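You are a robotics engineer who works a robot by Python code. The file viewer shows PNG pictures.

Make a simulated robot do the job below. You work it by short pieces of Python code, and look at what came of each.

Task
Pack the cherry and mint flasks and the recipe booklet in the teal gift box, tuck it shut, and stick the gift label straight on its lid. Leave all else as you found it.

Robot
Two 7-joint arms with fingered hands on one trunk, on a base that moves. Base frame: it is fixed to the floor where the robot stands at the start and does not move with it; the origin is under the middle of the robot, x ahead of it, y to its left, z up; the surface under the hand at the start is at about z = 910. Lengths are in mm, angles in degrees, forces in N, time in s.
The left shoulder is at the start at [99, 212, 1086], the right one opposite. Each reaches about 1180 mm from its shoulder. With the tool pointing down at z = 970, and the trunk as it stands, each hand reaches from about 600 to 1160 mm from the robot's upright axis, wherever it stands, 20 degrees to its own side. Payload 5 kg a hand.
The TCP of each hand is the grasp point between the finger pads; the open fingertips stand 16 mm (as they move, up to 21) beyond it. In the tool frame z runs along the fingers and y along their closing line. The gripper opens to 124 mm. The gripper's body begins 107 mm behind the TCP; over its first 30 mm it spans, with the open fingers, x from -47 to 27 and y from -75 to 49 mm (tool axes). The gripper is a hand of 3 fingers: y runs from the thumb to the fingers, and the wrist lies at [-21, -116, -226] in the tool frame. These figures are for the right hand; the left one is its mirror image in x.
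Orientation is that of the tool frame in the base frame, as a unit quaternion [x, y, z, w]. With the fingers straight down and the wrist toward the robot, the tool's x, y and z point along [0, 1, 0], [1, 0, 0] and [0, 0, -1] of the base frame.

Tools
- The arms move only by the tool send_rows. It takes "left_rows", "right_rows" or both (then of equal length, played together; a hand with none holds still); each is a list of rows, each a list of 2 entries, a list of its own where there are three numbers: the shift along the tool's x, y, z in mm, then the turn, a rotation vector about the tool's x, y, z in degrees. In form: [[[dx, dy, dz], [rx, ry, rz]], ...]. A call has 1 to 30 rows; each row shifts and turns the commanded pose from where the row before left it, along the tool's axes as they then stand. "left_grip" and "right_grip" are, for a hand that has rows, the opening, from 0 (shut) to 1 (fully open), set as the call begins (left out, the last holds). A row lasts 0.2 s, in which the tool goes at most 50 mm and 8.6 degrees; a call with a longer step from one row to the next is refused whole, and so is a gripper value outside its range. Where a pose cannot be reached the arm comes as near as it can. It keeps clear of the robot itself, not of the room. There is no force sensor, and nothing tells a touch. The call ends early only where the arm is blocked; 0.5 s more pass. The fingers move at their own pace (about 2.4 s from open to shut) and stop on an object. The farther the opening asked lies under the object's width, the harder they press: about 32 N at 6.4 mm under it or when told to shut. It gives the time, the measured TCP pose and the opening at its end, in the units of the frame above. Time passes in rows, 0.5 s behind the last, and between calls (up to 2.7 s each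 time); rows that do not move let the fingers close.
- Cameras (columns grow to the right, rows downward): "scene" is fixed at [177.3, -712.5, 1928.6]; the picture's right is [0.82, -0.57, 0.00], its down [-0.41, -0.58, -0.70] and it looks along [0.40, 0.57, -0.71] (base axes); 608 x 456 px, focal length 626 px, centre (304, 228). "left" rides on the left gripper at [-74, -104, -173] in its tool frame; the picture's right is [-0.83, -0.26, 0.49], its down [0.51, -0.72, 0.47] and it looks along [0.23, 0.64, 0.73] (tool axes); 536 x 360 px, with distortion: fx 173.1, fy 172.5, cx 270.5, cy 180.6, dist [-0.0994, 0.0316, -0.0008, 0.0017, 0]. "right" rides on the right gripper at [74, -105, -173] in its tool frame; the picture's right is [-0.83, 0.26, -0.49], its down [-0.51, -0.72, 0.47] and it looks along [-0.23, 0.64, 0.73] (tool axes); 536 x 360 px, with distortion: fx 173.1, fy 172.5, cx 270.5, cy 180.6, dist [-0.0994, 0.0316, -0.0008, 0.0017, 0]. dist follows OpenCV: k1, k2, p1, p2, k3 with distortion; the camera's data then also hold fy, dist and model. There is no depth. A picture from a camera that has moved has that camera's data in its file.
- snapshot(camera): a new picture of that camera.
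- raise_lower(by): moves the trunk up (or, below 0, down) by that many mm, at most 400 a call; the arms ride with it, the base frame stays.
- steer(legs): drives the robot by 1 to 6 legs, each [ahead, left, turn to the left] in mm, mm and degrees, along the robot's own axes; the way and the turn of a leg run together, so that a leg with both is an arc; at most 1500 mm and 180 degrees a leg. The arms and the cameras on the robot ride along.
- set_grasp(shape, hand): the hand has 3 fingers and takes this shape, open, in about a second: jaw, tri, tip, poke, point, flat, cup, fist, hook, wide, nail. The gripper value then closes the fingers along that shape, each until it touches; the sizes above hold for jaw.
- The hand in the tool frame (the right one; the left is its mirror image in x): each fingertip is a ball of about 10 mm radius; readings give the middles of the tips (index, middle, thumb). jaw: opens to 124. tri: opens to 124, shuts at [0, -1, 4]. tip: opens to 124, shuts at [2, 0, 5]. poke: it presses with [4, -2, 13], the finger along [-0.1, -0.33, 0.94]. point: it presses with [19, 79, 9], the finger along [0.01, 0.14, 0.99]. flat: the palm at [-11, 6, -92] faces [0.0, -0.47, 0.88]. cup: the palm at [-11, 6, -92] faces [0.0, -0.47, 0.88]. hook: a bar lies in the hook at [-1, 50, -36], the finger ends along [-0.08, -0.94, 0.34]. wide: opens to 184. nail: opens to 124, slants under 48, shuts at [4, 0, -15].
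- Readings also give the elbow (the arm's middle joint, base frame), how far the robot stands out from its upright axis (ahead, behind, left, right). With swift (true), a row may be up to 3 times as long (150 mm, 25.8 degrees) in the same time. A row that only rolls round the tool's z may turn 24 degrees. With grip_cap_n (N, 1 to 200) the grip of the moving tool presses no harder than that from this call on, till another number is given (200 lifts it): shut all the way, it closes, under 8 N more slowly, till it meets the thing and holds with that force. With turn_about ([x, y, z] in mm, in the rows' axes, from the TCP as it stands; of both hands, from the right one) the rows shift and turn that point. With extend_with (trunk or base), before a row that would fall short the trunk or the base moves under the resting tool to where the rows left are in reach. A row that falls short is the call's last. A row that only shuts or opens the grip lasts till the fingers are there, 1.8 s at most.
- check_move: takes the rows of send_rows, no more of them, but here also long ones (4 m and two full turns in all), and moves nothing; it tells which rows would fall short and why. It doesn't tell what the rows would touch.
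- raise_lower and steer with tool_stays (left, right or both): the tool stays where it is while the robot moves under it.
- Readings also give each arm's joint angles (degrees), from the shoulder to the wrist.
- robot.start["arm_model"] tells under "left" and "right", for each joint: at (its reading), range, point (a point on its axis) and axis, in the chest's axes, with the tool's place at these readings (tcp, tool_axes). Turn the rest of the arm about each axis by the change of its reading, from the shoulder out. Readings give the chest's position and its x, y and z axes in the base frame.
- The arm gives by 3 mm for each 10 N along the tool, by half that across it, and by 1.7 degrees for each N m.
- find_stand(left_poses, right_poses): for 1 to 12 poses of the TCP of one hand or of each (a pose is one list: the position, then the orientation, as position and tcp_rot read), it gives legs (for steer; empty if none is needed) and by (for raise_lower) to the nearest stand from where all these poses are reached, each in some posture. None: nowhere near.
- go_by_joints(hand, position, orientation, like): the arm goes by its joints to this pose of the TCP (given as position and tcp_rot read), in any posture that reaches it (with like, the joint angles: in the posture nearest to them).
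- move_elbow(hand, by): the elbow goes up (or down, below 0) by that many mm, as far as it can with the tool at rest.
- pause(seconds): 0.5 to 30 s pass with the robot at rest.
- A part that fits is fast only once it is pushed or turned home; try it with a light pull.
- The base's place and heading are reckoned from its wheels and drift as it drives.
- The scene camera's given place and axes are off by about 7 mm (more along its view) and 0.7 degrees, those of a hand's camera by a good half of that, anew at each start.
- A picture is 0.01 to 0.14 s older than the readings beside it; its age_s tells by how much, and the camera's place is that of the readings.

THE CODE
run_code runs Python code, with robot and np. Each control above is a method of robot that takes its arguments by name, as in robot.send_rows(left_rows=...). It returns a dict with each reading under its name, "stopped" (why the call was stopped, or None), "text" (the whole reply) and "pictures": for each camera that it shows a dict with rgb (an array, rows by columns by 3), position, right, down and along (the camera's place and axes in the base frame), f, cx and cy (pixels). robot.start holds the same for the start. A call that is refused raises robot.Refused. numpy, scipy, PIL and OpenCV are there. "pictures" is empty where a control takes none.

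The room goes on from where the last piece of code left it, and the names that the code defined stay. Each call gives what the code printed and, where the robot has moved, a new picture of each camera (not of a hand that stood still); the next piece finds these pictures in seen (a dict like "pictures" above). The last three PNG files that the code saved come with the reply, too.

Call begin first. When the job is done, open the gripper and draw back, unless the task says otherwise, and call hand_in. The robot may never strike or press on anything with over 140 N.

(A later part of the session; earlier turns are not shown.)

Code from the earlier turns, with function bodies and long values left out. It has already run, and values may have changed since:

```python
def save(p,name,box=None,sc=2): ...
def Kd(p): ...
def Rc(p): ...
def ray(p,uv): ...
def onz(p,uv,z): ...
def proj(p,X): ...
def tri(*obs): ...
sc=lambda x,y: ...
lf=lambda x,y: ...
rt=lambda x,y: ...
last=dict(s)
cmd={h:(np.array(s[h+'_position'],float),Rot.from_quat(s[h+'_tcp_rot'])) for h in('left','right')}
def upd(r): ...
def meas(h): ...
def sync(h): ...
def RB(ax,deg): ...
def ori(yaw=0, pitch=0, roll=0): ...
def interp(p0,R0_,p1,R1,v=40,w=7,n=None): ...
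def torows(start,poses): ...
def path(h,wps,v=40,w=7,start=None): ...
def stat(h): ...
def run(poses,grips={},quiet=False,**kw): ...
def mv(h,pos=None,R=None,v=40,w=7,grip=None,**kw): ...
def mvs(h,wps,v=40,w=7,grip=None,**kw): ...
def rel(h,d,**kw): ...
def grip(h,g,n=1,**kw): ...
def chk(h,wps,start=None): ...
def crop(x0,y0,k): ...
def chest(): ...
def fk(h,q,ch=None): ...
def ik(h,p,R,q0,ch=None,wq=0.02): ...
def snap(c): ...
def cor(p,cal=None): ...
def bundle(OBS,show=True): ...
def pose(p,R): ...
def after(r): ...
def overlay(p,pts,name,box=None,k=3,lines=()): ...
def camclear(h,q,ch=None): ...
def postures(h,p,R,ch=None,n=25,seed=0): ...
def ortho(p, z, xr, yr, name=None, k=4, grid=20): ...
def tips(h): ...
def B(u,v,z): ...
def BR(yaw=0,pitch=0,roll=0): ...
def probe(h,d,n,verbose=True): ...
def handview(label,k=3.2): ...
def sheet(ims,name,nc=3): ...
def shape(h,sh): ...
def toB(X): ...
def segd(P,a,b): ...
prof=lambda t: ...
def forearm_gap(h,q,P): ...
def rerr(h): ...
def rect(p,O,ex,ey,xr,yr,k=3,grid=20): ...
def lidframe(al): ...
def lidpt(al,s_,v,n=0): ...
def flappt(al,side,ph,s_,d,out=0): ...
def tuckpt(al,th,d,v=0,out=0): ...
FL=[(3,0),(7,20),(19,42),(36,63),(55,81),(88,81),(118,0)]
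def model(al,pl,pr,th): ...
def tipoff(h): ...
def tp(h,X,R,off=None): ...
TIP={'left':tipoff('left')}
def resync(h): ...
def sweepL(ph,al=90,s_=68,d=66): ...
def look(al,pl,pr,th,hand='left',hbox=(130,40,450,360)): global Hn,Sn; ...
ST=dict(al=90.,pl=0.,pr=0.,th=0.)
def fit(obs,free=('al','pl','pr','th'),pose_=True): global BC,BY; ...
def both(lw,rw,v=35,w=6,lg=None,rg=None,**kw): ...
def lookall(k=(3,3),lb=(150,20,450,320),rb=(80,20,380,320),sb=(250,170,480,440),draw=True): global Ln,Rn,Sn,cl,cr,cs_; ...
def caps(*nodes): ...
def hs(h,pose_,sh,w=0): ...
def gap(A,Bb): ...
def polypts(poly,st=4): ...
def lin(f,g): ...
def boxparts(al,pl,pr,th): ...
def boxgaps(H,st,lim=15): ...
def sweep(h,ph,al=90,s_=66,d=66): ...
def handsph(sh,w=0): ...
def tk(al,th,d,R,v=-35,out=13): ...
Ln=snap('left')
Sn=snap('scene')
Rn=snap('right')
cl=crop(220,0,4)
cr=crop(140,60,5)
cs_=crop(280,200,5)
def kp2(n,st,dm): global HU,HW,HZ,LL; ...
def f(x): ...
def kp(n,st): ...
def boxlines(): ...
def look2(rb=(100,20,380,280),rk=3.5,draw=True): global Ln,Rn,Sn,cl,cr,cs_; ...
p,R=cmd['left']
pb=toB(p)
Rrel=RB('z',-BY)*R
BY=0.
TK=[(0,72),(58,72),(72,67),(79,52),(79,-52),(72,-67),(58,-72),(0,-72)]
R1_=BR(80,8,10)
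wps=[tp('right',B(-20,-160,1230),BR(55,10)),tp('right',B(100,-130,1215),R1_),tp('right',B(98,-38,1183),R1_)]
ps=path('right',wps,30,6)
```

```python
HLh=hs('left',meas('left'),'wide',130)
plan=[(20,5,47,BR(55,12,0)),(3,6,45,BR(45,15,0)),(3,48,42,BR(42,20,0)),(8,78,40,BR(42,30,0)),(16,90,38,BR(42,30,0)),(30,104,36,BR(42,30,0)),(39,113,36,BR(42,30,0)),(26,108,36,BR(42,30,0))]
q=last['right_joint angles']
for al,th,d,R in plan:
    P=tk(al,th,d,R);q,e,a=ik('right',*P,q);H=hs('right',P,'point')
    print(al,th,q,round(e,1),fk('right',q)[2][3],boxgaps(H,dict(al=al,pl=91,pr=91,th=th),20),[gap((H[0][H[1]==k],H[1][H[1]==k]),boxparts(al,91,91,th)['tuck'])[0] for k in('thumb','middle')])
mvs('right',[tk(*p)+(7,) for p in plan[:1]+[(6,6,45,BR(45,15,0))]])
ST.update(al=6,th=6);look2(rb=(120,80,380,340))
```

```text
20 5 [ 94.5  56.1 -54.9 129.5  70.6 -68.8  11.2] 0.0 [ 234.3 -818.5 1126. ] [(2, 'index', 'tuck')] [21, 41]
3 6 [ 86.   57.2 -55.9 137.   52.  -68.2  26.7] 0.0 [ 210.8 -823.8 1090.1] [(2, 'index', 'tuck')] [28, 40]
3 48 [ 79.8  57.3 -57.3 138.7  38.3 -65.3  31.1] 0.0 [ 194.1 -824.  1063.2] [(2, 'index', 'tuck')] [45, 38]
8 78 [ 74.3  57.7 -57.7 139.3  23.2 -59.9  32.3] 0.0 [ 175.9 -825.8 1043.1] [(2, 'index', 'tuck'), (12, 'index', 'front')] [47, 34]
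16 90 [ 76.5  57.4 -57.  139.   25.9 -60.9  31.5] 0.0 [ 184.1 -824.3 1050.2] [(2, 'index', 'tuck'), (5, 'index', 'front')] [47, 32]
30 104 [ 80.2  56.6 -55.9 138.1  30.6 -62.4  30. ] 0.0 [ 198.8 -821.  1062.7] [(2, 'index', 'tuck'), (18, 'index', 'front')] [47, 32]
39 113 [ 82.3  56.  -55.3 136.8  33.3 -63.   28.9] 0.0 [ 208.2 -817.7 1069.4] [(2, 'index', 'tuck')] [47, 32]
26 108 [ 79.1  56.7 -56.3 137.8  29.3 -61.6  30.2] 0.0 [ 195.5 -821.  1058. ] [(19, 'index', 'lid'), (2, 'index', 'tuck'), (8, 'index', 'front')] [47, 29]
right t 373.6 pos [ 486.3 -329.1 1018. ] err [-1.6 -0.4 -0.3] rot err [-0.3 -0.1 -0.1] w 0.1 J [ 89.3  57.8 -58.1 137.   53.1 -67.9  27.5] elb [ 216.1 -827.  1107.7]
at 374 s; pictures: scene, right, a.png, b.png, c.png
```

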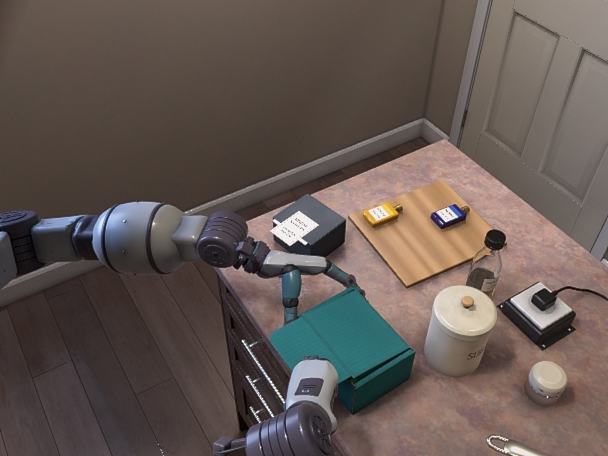

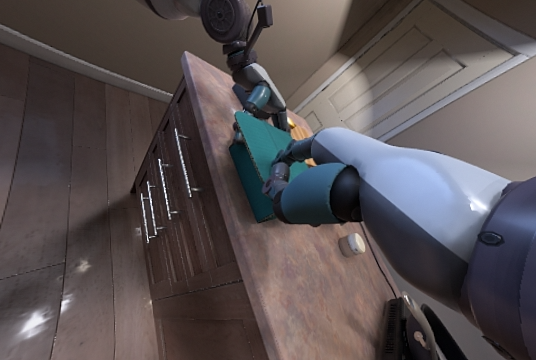

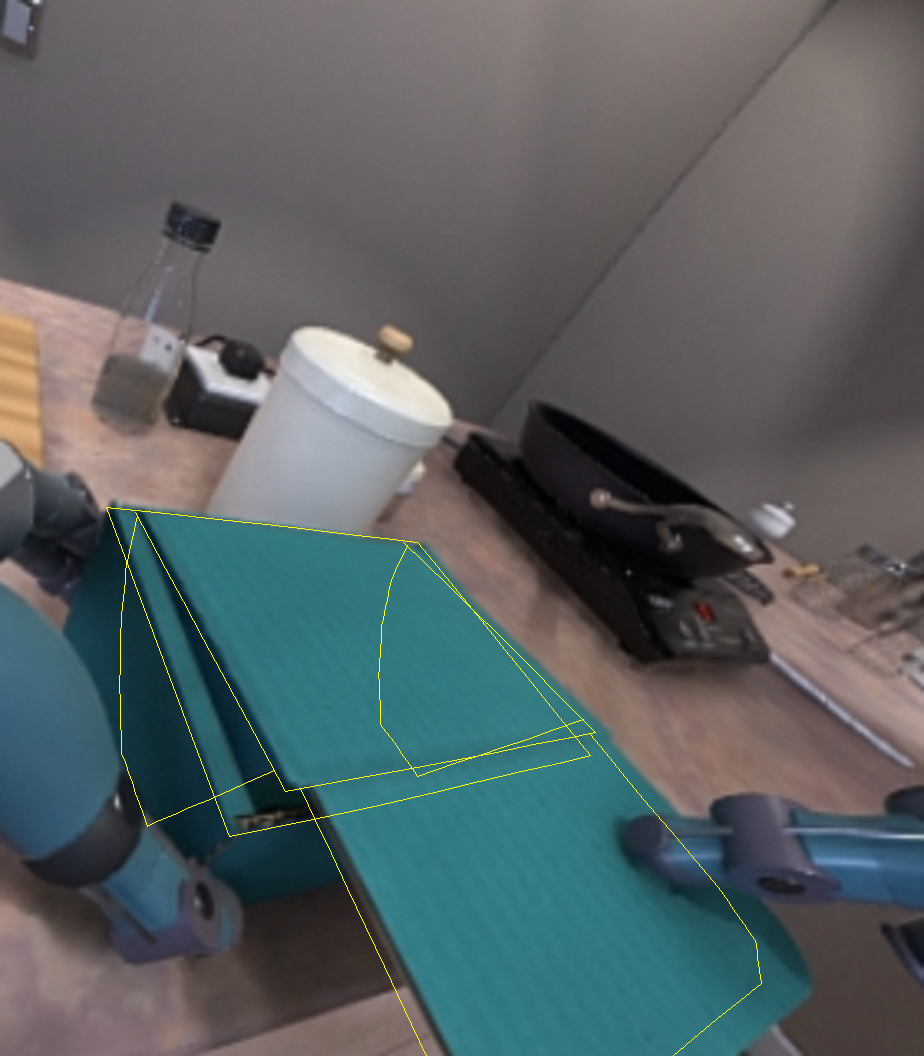

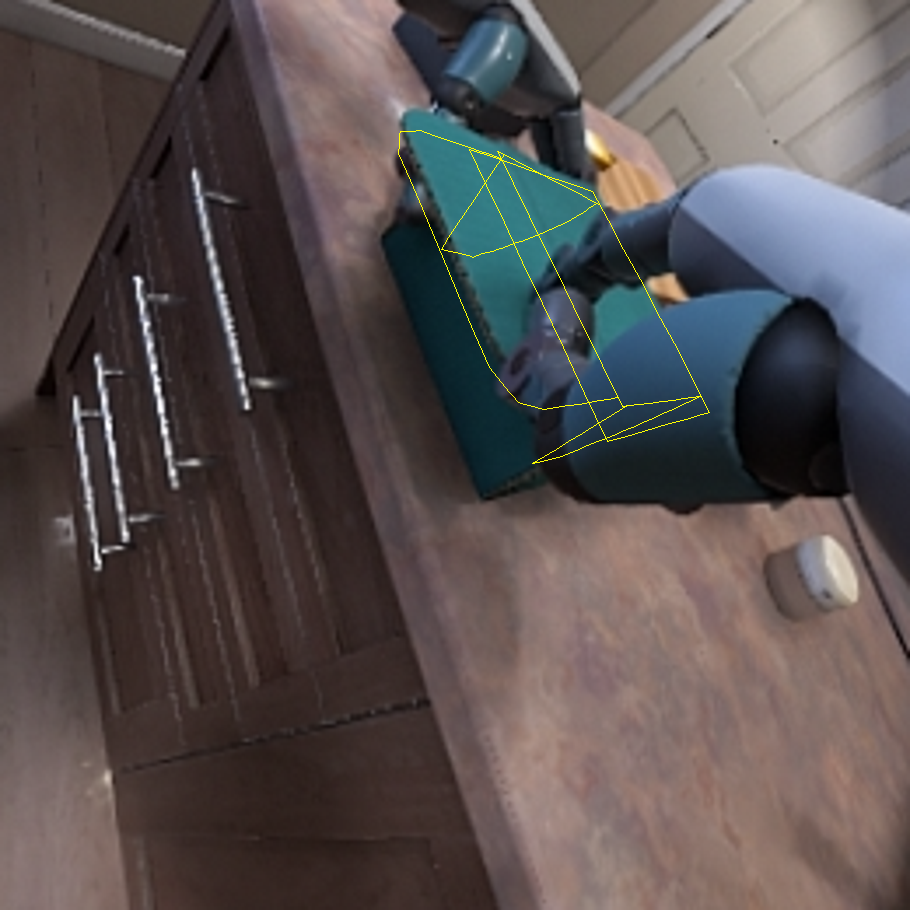

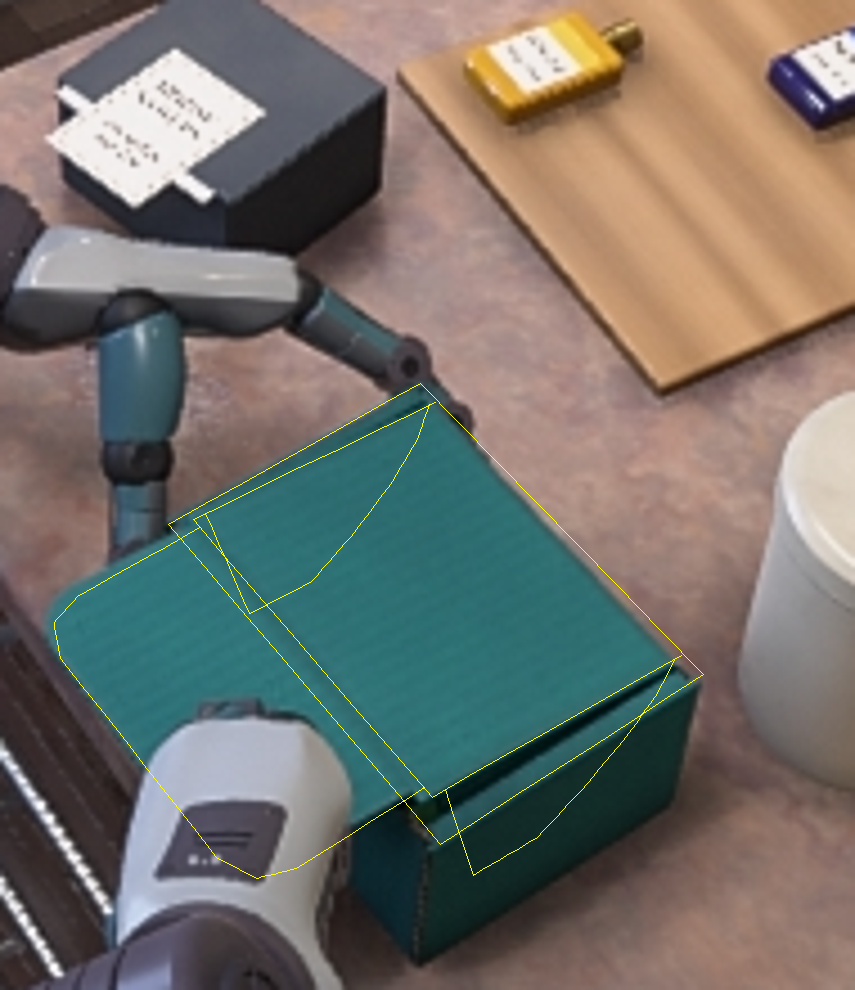

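```python
print(ST, cmd['right'][0], meas('right')[0])
lookall()
```

```text
{'al': 6, 'pl': np.float64(91.36967599667373), 'pr': np.float64(90.78851867314819), 'th': 6} [ 487.9 -328.7 1018.3] [ 486.3 -329.1 1018. ]
at 374 s; pictures: a.png, b.png, c.png
```

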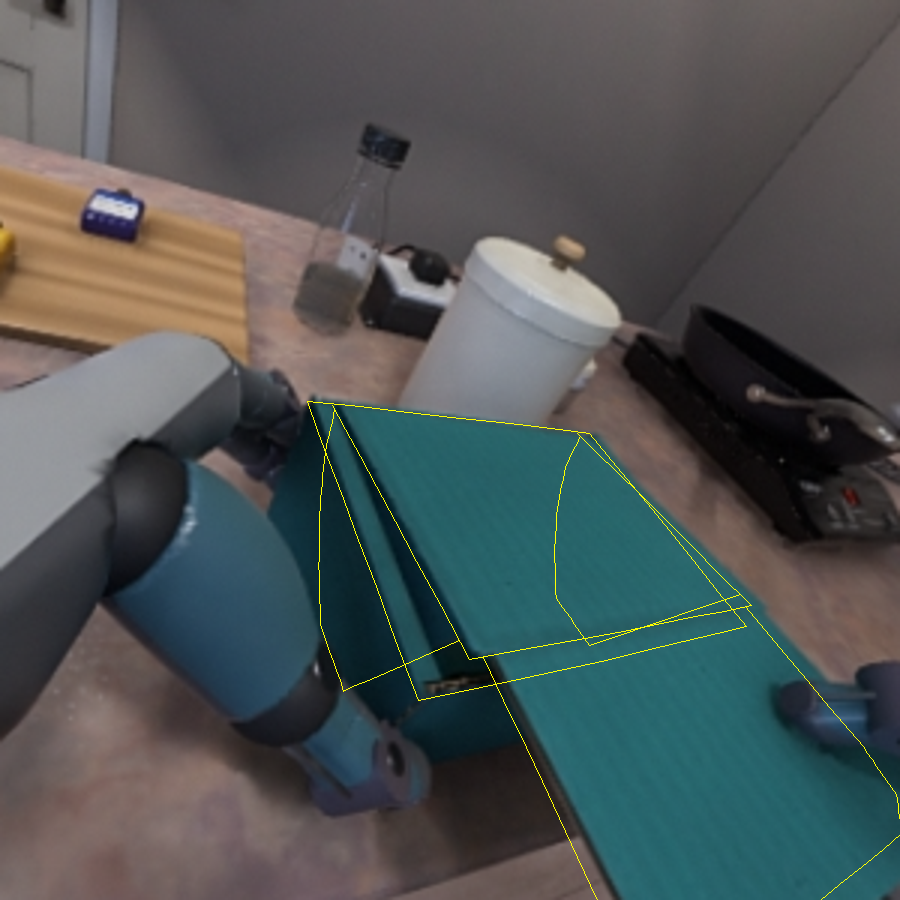

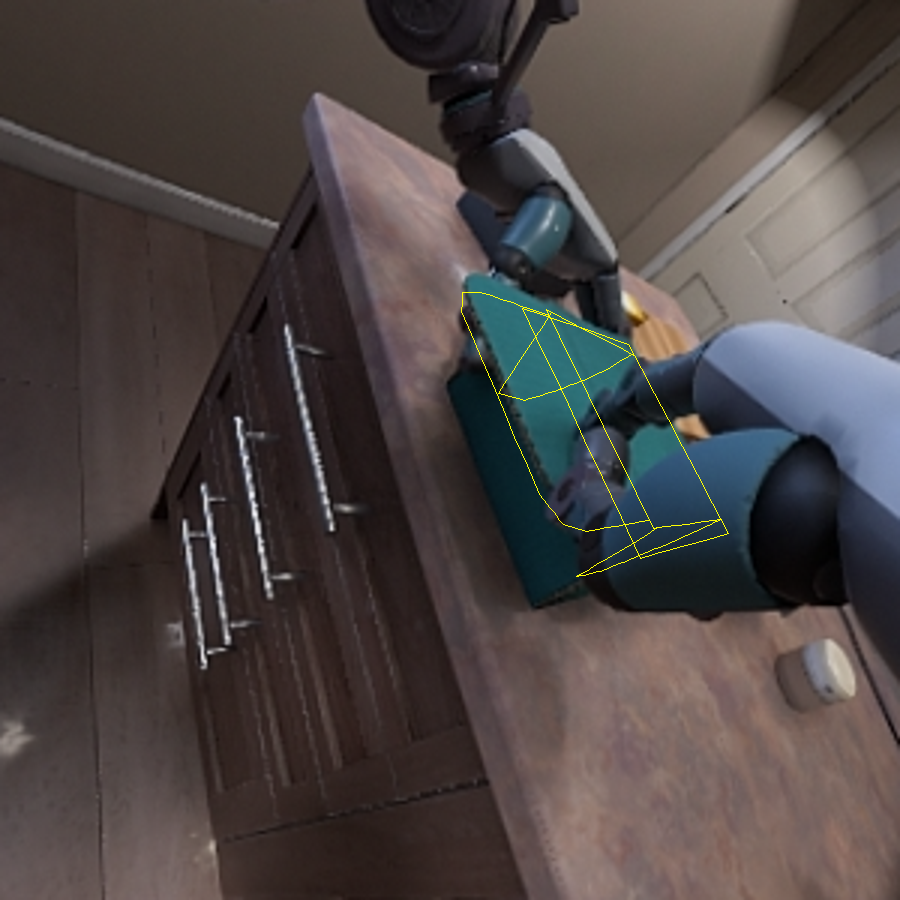

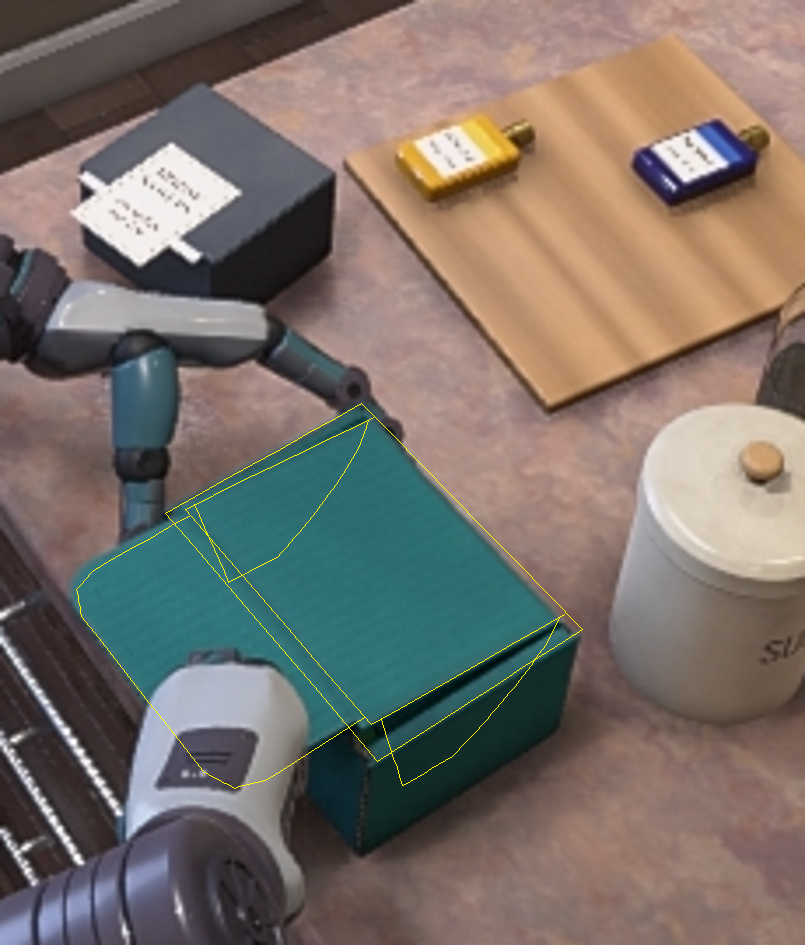

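```python
wps=[tk(4,20,44,BR(44,16,0))+(10,),tk(3,35,43,BR(43,18,0))+(10,),tk(3,48,42,BR(42,20,0))+(10,),tk(5,62,41,BR(42,25,0))+(10,)]
r=mvs('right',wps,v=10)
print(r['stopped'],meas('right')[0]-cmd['right'][0],meas('left')[0]-cmd['left'][0])
ST.update(al=5,th=62)
look2()
```

```text
right t 375.6 pos [ 496.7 -324.7  970. ] err [-2.   1.7  2.6] rot err [ 0.5 -1.   0.8] w 0.1 J [ 79.4  59.2 -60.6 139.8  29.7 -60.2  33.5] elb [ 182.7 -830.2 1069.4]
None [-2.   1.7  2.6] [2.9 1.5 1.3]
at 376 s; pictures: scene, right, a.png, b.png, c.png
```

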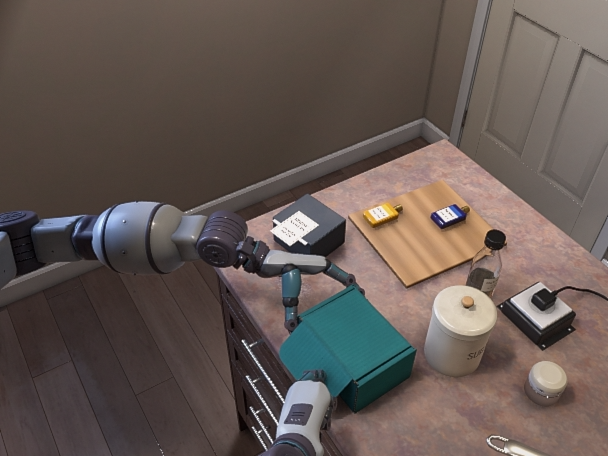

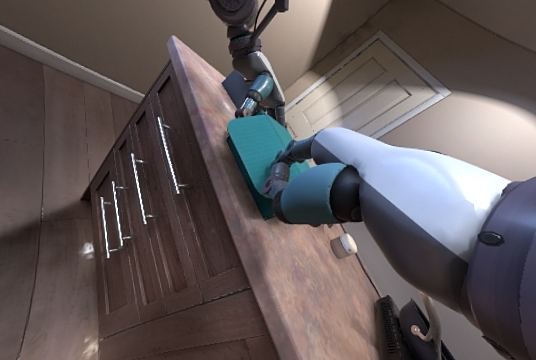

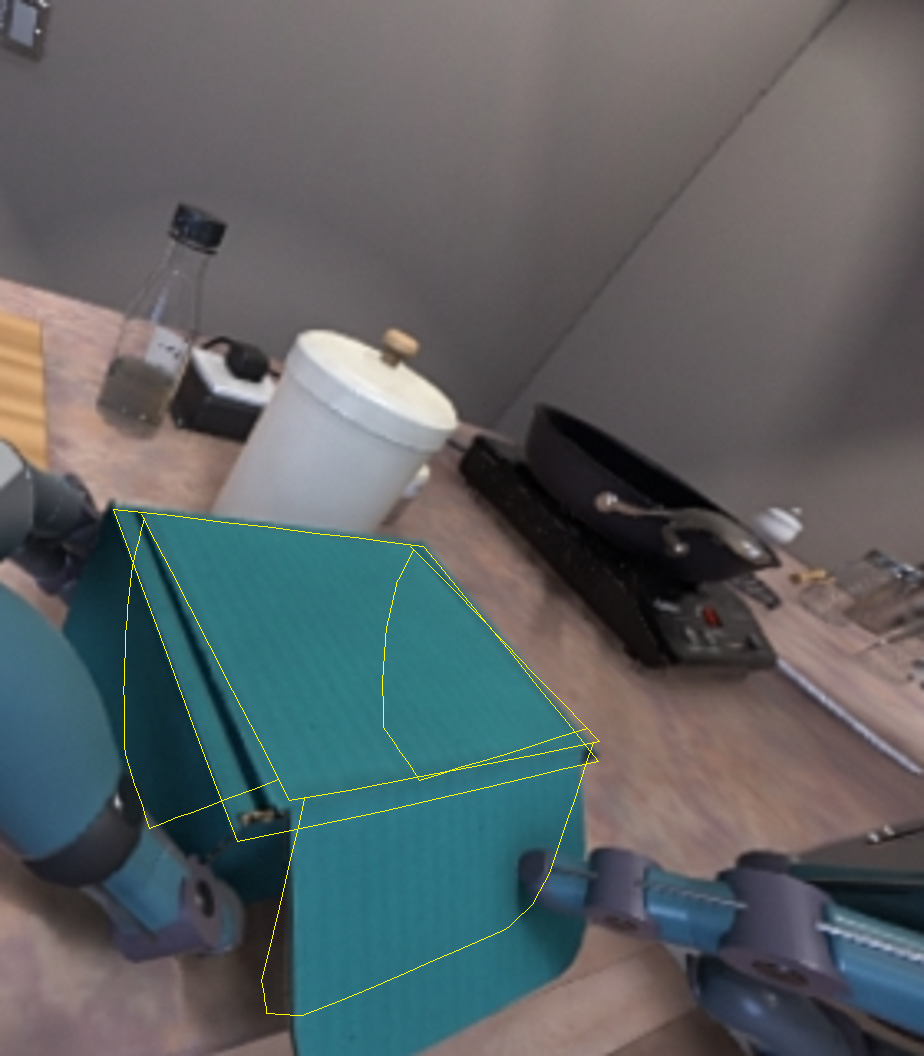

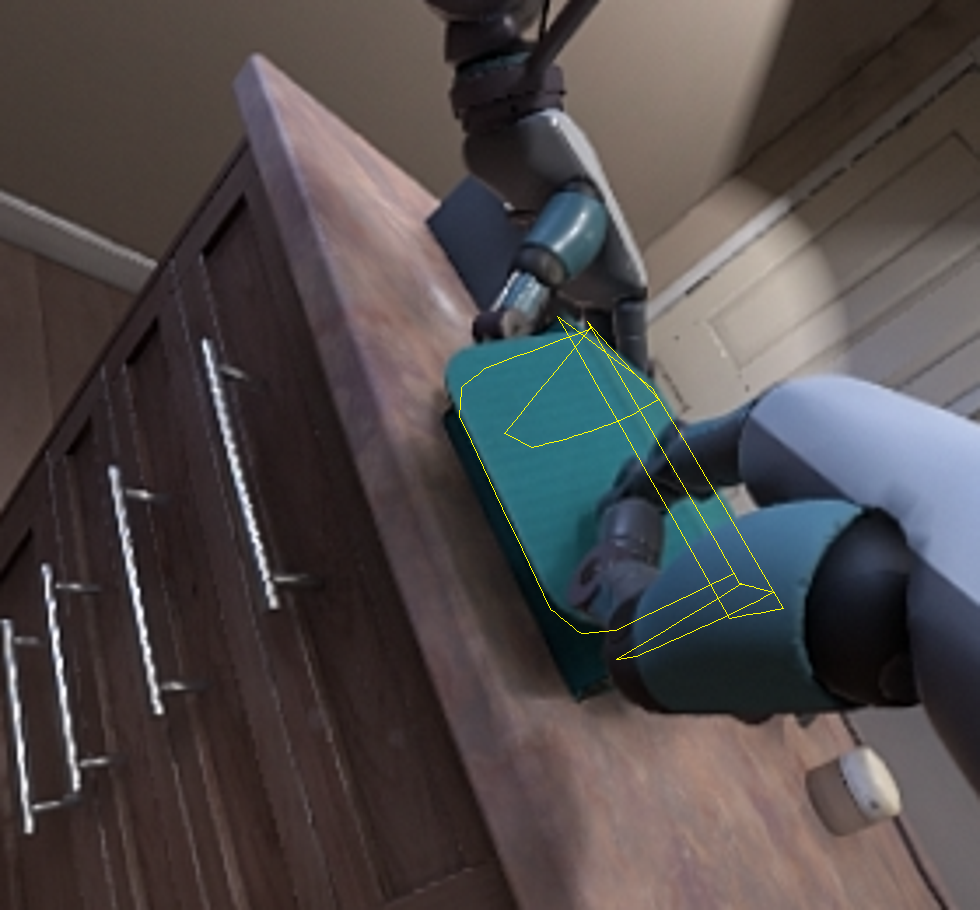

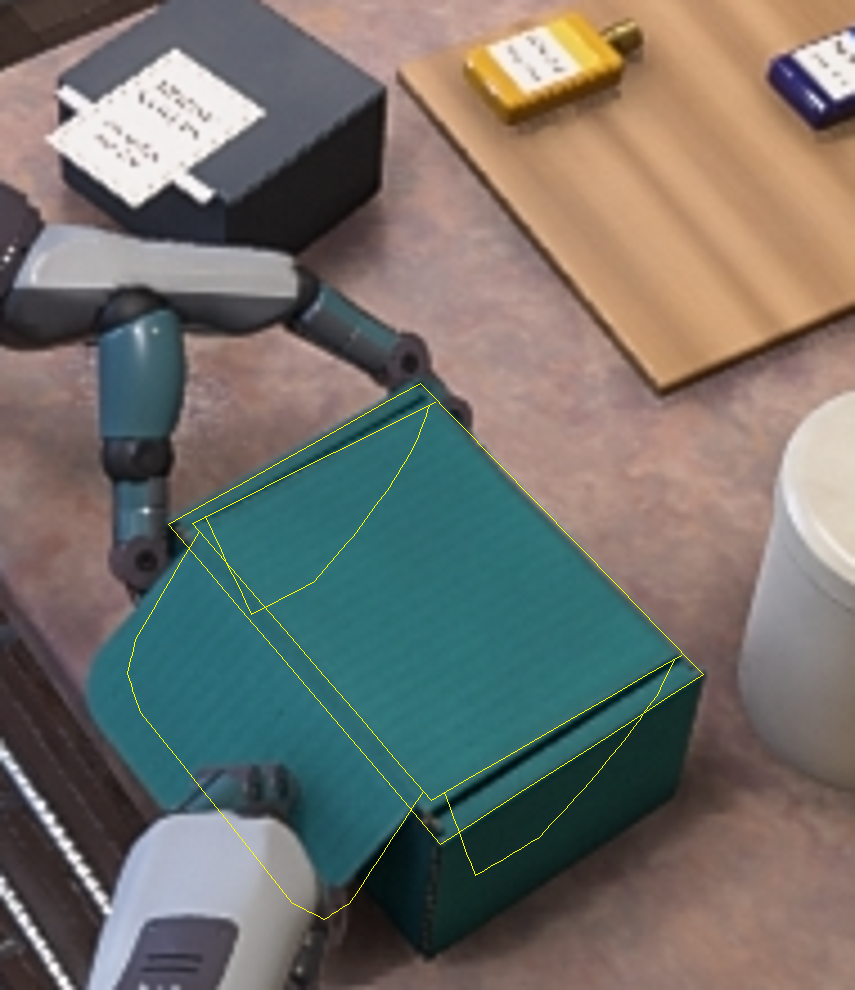

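```python
print(TK, TIP)
for th_ in (46,50):
    pass
ST.update(al=3.5,th=48)
m=model(**ST)
overlay(Ln,{},'a.png',(220,100,500,360),3.3,m);overlay(Sn,{},'c.png',(260,260,450,420),5,m);overlay(Rn,{},'b.png',(180,80,330,240),6,m)
t=tips('right');print(t, [toB(x) for x in t])
p,R=meas('right');X=toB(p+R.apply(TIP['right']));print(X)
def tuckcoord(X,al,th):
    O=tuckpt(al,th,0,0,0);ed=tuckpt(al,th,1,0,0)-O;no=tuckpt(al,th,0,0,1)-O
    return (X-O)@ed,(X-O)@no
print(tuckcoord(X,3.5,48),tuckcoord(toB(t[0]),3.5,48))
```

```text
[(0, 72), (58, 72), (72, 67), (79, 52), (79, -52), (72, -67), (58, -72), (0, -72)] {'left': array([-19.2,  80.5,  -0.5]), 'right': array([18.1, 77.6,  0.6])}
[[ 535.9 -258.7  990.4]
 [ 468.8 -342.4 1032.8]
 [ 492.8 -283.9 1005.9]] [array([-98.1, -32.7, 990.4]), array([-165.2, -116.4, 1032.8]), array([-141.2,  -57.9, 1005.9])]
[-97.  -32.9 990. ]
(np.float64(40.01077618173368), np.float64(11.031337293521469)) (np.float64(40.48367434438464), np.float64(12.037119282148941))
at 376 s; pictures: a.png, c.png, b.png
```

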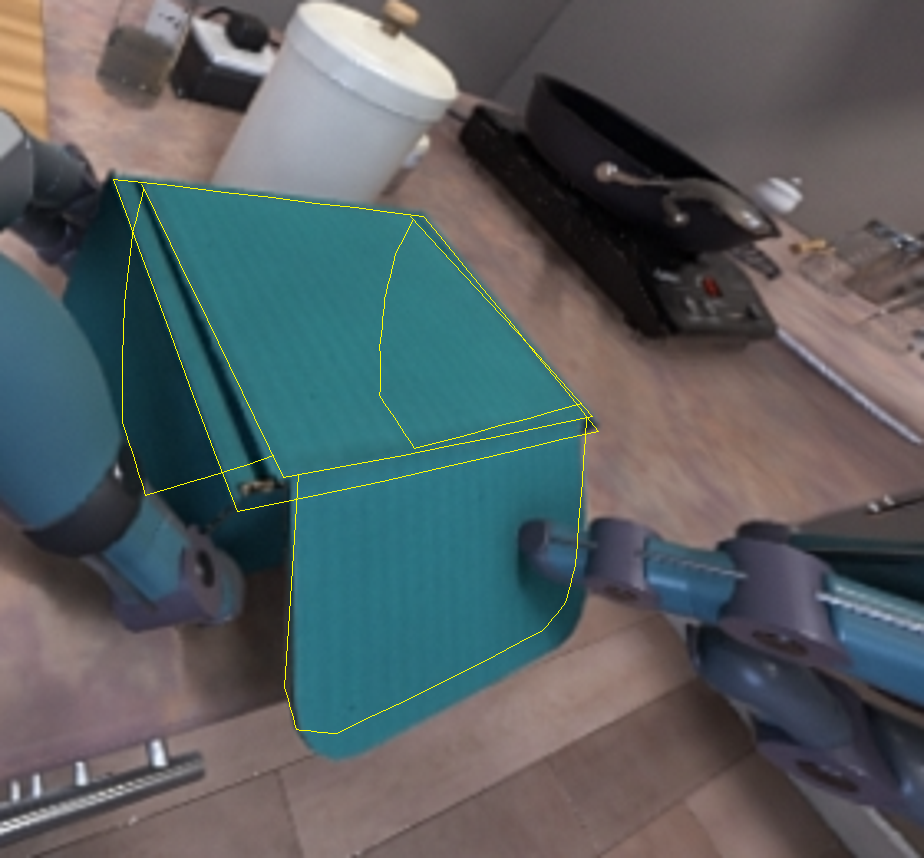

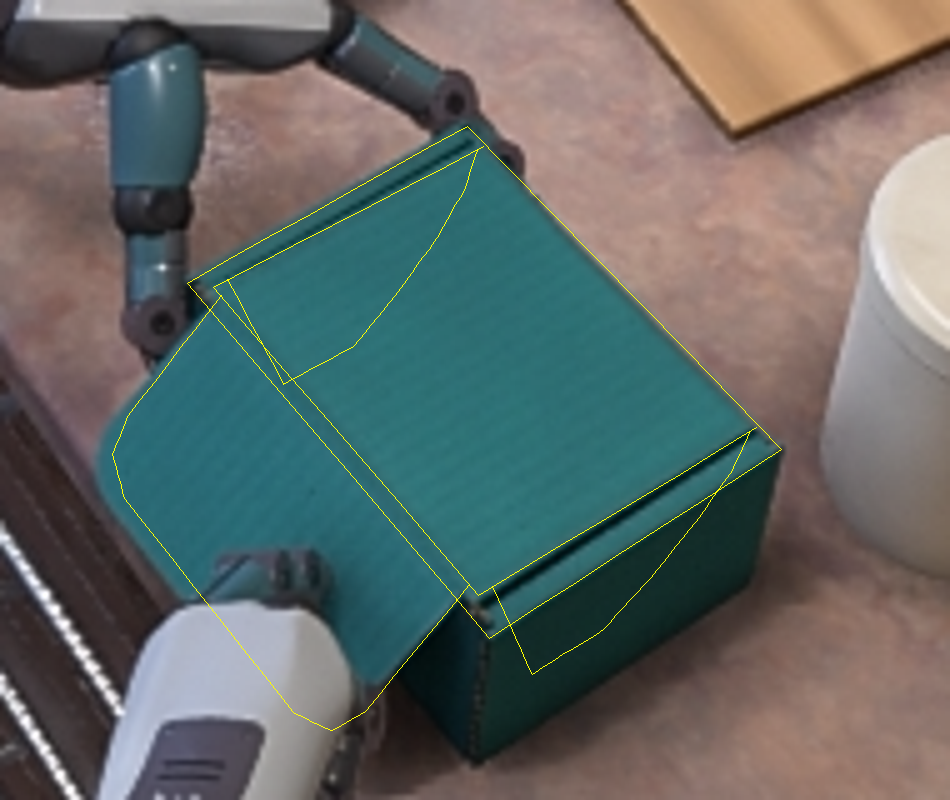

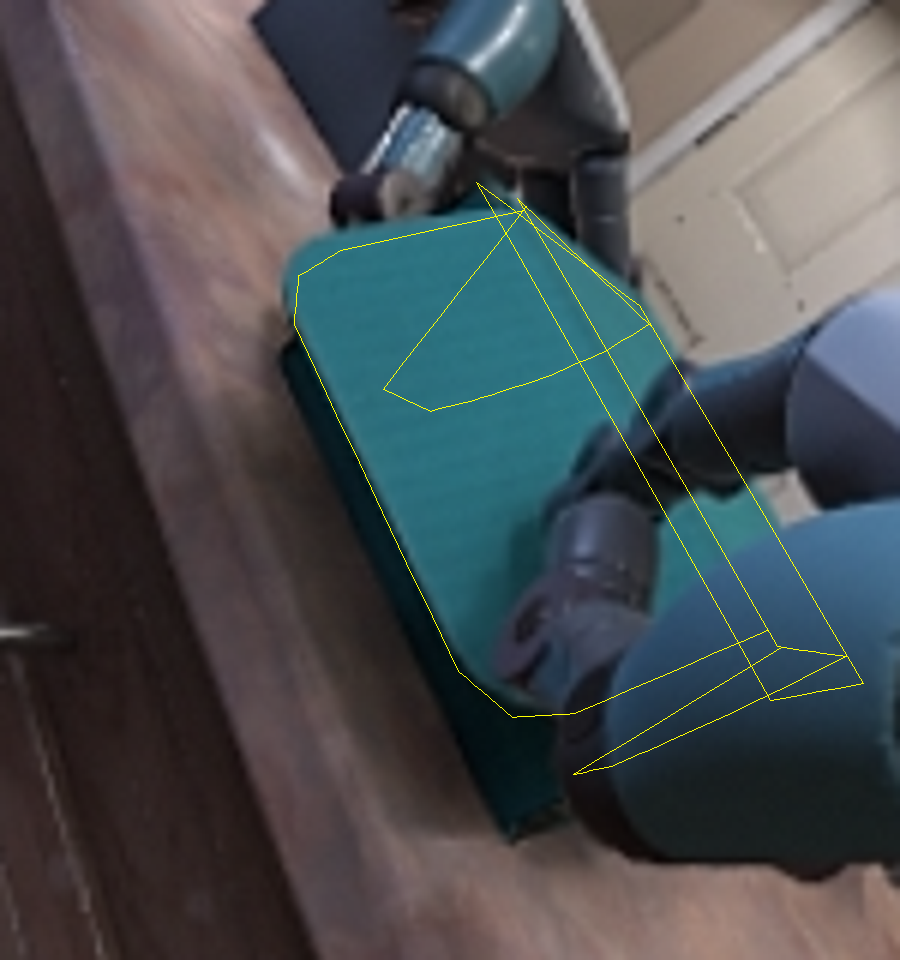

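```python
wps=[tk(9,70,41,BR(42,27,0))+(8,),tk(14,80,40,BR(42,30,0))+(8,),tk(19,88,40,BR(42,30,0))+(8,)]
r=mvs('right',wps,v=8)
print(r['stopped'],meas('right')[0]-cmd['right'][0],meas('left')[0]-cmd['left'][0])
ST.update(al=17,th=78)
def look3(draw=True):
    global Ln,Rn,Sn,cl,cr,cs_
    Ln=snap('left');Sn=snap('scene');Rn=snap('right');m=model(**ST) if draw else ()
    overlay(Ln,{},'a.png',(230,40,500,340),3.3,m);overlay(Rn,{},'b.png',(170,50,350,240),5,m);overlay(Sn,{},'c.png',(260,240,450,420),5,m)
    cl=crop(230,40,3.3);cr=crop(170,50,5);cs_=crop(260,240,5)
look3()
```

```text
right t 376.9 pos [ 513.6 -325.7  988. ] err [ 0.1  0.7 -0.1] rot err [ 0.  -0.2  0.2] w 118.7 J [ 80.7  58.5 -60.9 139.5  26.  -60.4  33.9] elb [ 191.1 -829.4 1072. ]
None [ 0.1  0.7 -0.1] [ 1.7 -1.6  0.3]
at 377 s; pictures: scene, right, a.png, b.png, c.png
```

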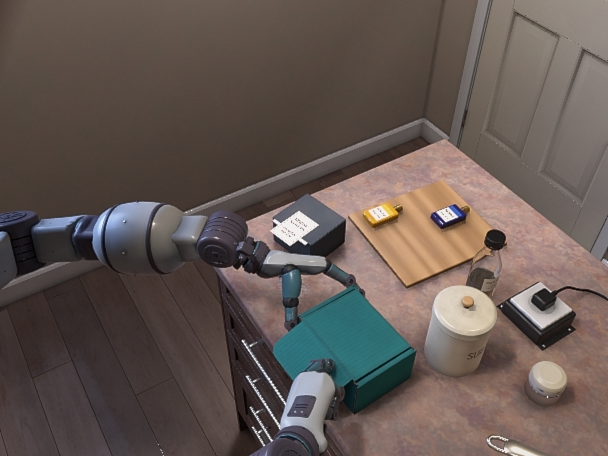

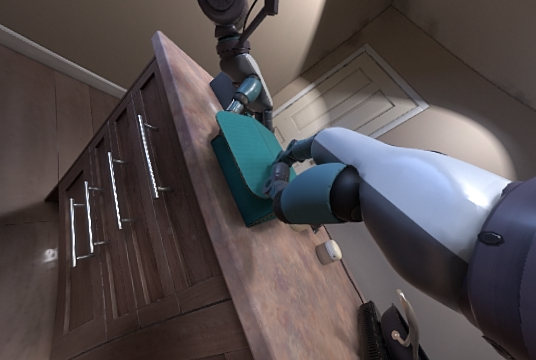

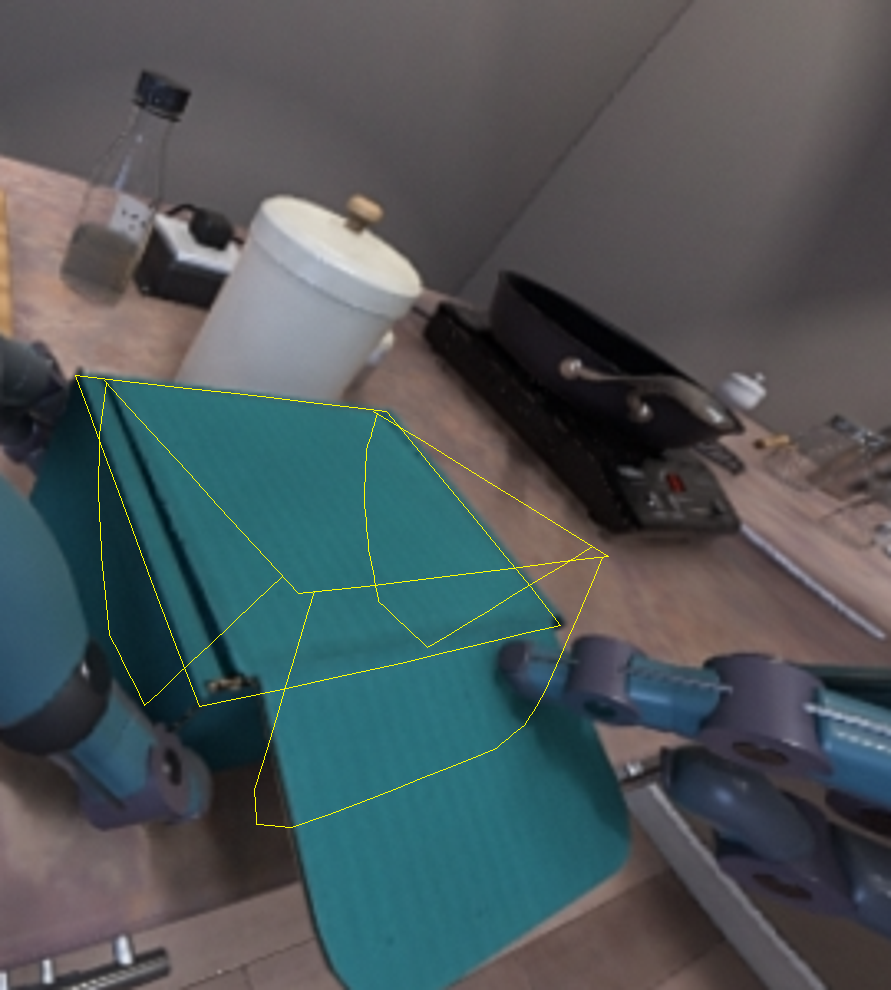

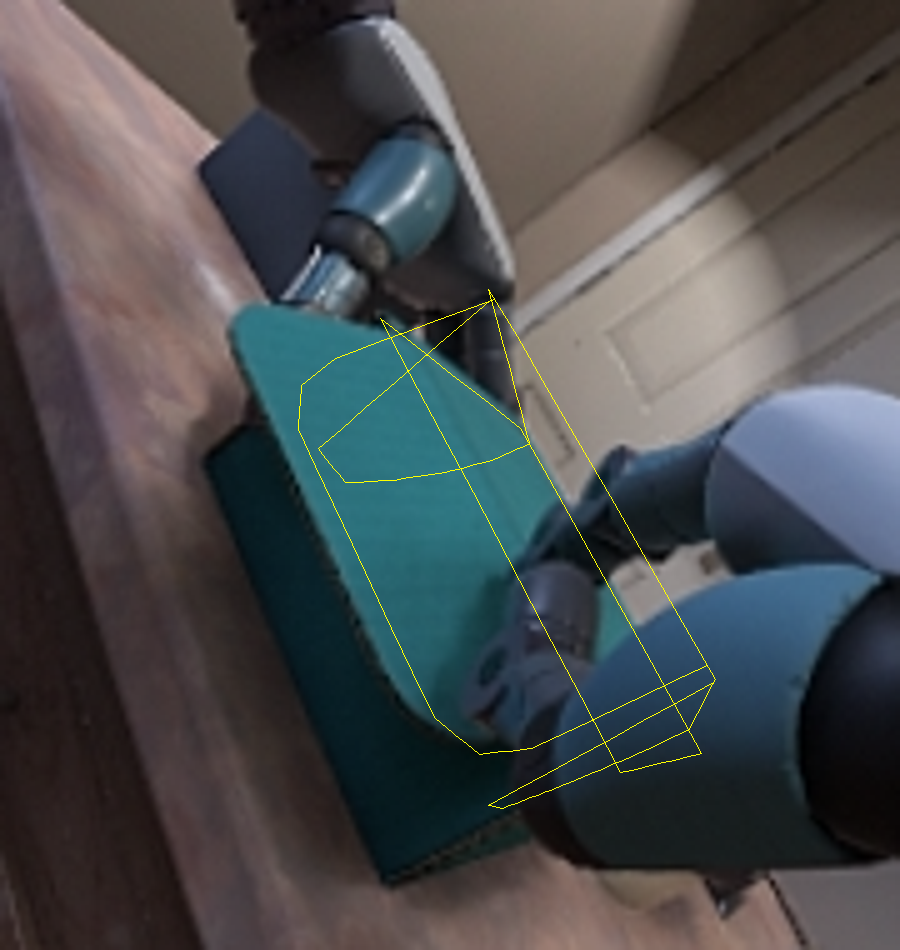

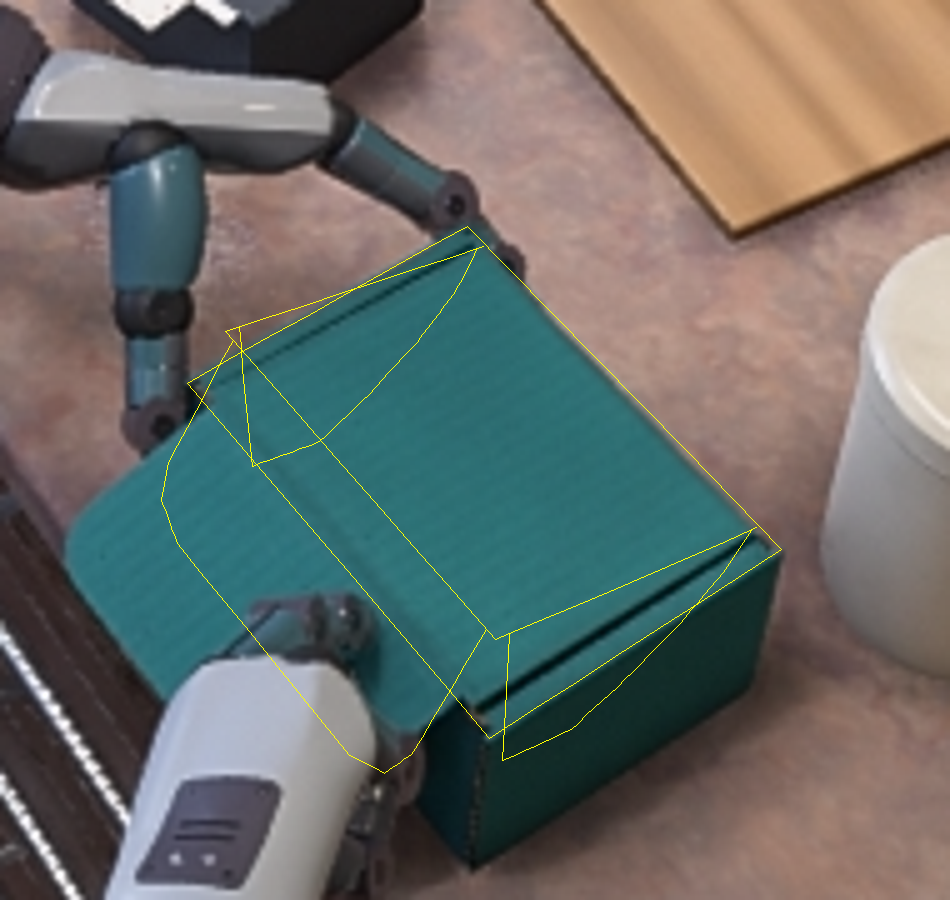

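```python
p,R=cmd['right'];X=toB(p+R.apply(TIP['right']));print(X)
wps=[tp('right',B(-88,-35,1030),BR(42,28,0))+(6,),tp('right',B(-120,-35,1050),BR(42,25,0))+(12,),tp('right',B(-165,-35,1050),BR(42,22,0))+(15,)]
print(chk('right',wps))
r=mvs('right',wps,v=8)
ST.update(al=3,th=15)
look3()
print([ (j['range']) for j in robot.start['arm_model']['right']['joints']] if 'joints' in robot.start['arm_model']['right'] else robot.start['arm_model']['right'])
print(FL)
```

```text
[ -80.7  -35.  1010.3]
right hand would fall short: row 3 (row 3: joint 4 at its end (1 is at the shoulder); short by 47.0 mm and 3.0 degrees; the last pose is in reach with the trunk moved by 100.0 mm; with extend_with the robot looks for a place from which the rows are in reach)
right fingertips at the last pose, as now bent (base frame): [[468.0, -261.0, 1051.0], [403.0, -343.0, 1099.0], [425.0, -284.0, 1069.0]]
{'stopped': None, 'text': 'right hand would fall short: row 3 (row 3: joint 4 at its end (1 is at the shoulder); short by 47.0 mm and 3.0 degrees; the last pose is in reach with the trunk moved by 100.0 mm; with extend_with the robot looks for a place from which the rows are in reach)\nright fingertips at the last pose, as now bent (base frame): [[468.0, -261.0, 1051.0], [403.0, -343.0, 1099.0], [425.0, -284.0, 1069.0]]', 'right hand would fall short': 'row 3 (row 3: joint 4 at its end (1 is at the shoulder); short by 47.0 mm and 3.0 degrees; the last pose is in reach with the trunk moved by 100.0 mm; with extend_with the robot looks for a place from which the rows are in reach)', 'right fingertips at the last pose, as now bent (base frame)': [[468.0, -261.0, 1051.0], [403.0, -343.0, 1099.0], [425.0, -284.0, 1069.0]], 'pictures': {}}
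right t 379.0 pos [ 473.1 -326.1 1031.7] err [46.6  0.3 -1.8] rot err [-0.3 -2.8  0.1] w 118.7 J [ 86.2  59.1 -57.8 143.8  38.5 -68.2  34.2] elb [ 200.9 -830.5 1096.5]
{'at': [31.75, 115.73, 22.07, 111.14, -78.73, 63.1, -147.67], 'range': [[-66.0, 170.0], [-23.0, 147.0], [-147.0, 147.0], [2.0, 144.0], [-164.0, 164.0], [-115.0, 115.0], [-172.0, 172.0]], 'point': [[20.0, -128.0, 0.0], [20.0, -211.7, 0.0], [-12.8, -341.0, 53.0], [-67.4, -636.8, 204.5], [24.9, -597.5, 310.3], [220.5, -454.3, 487.5], [273.1, -454.3, 471.5]], 'axis': [[0.0, -1.0, 0.0], [-0.8504, 0.0, -0.5262], [-0.2284, -0.9008, 0.3692], [-0.7587, 0.4024, 0.5123], [0.6513, 0.477, 0.5901], [-0.1551, 0.845, -0.5119], [0.9571, 0.0001, -0.2898]], 'slides': [False, False, False, False, False, False, False], 'tcp': [447.0, -432.9, 373.7], 'tool_axes': [[-0.0001, 1.0, 0.0], [0.8074, 0.0001, 0.59], [0.59, 0.0001, -0.8074]]}
[(3, 0), (7, 20), (19, 42), (36, 63), (55, 81), (88, 81), (118, 0)]
at 379 s; pictures: scene, right, a.png, b.png, c.png
```

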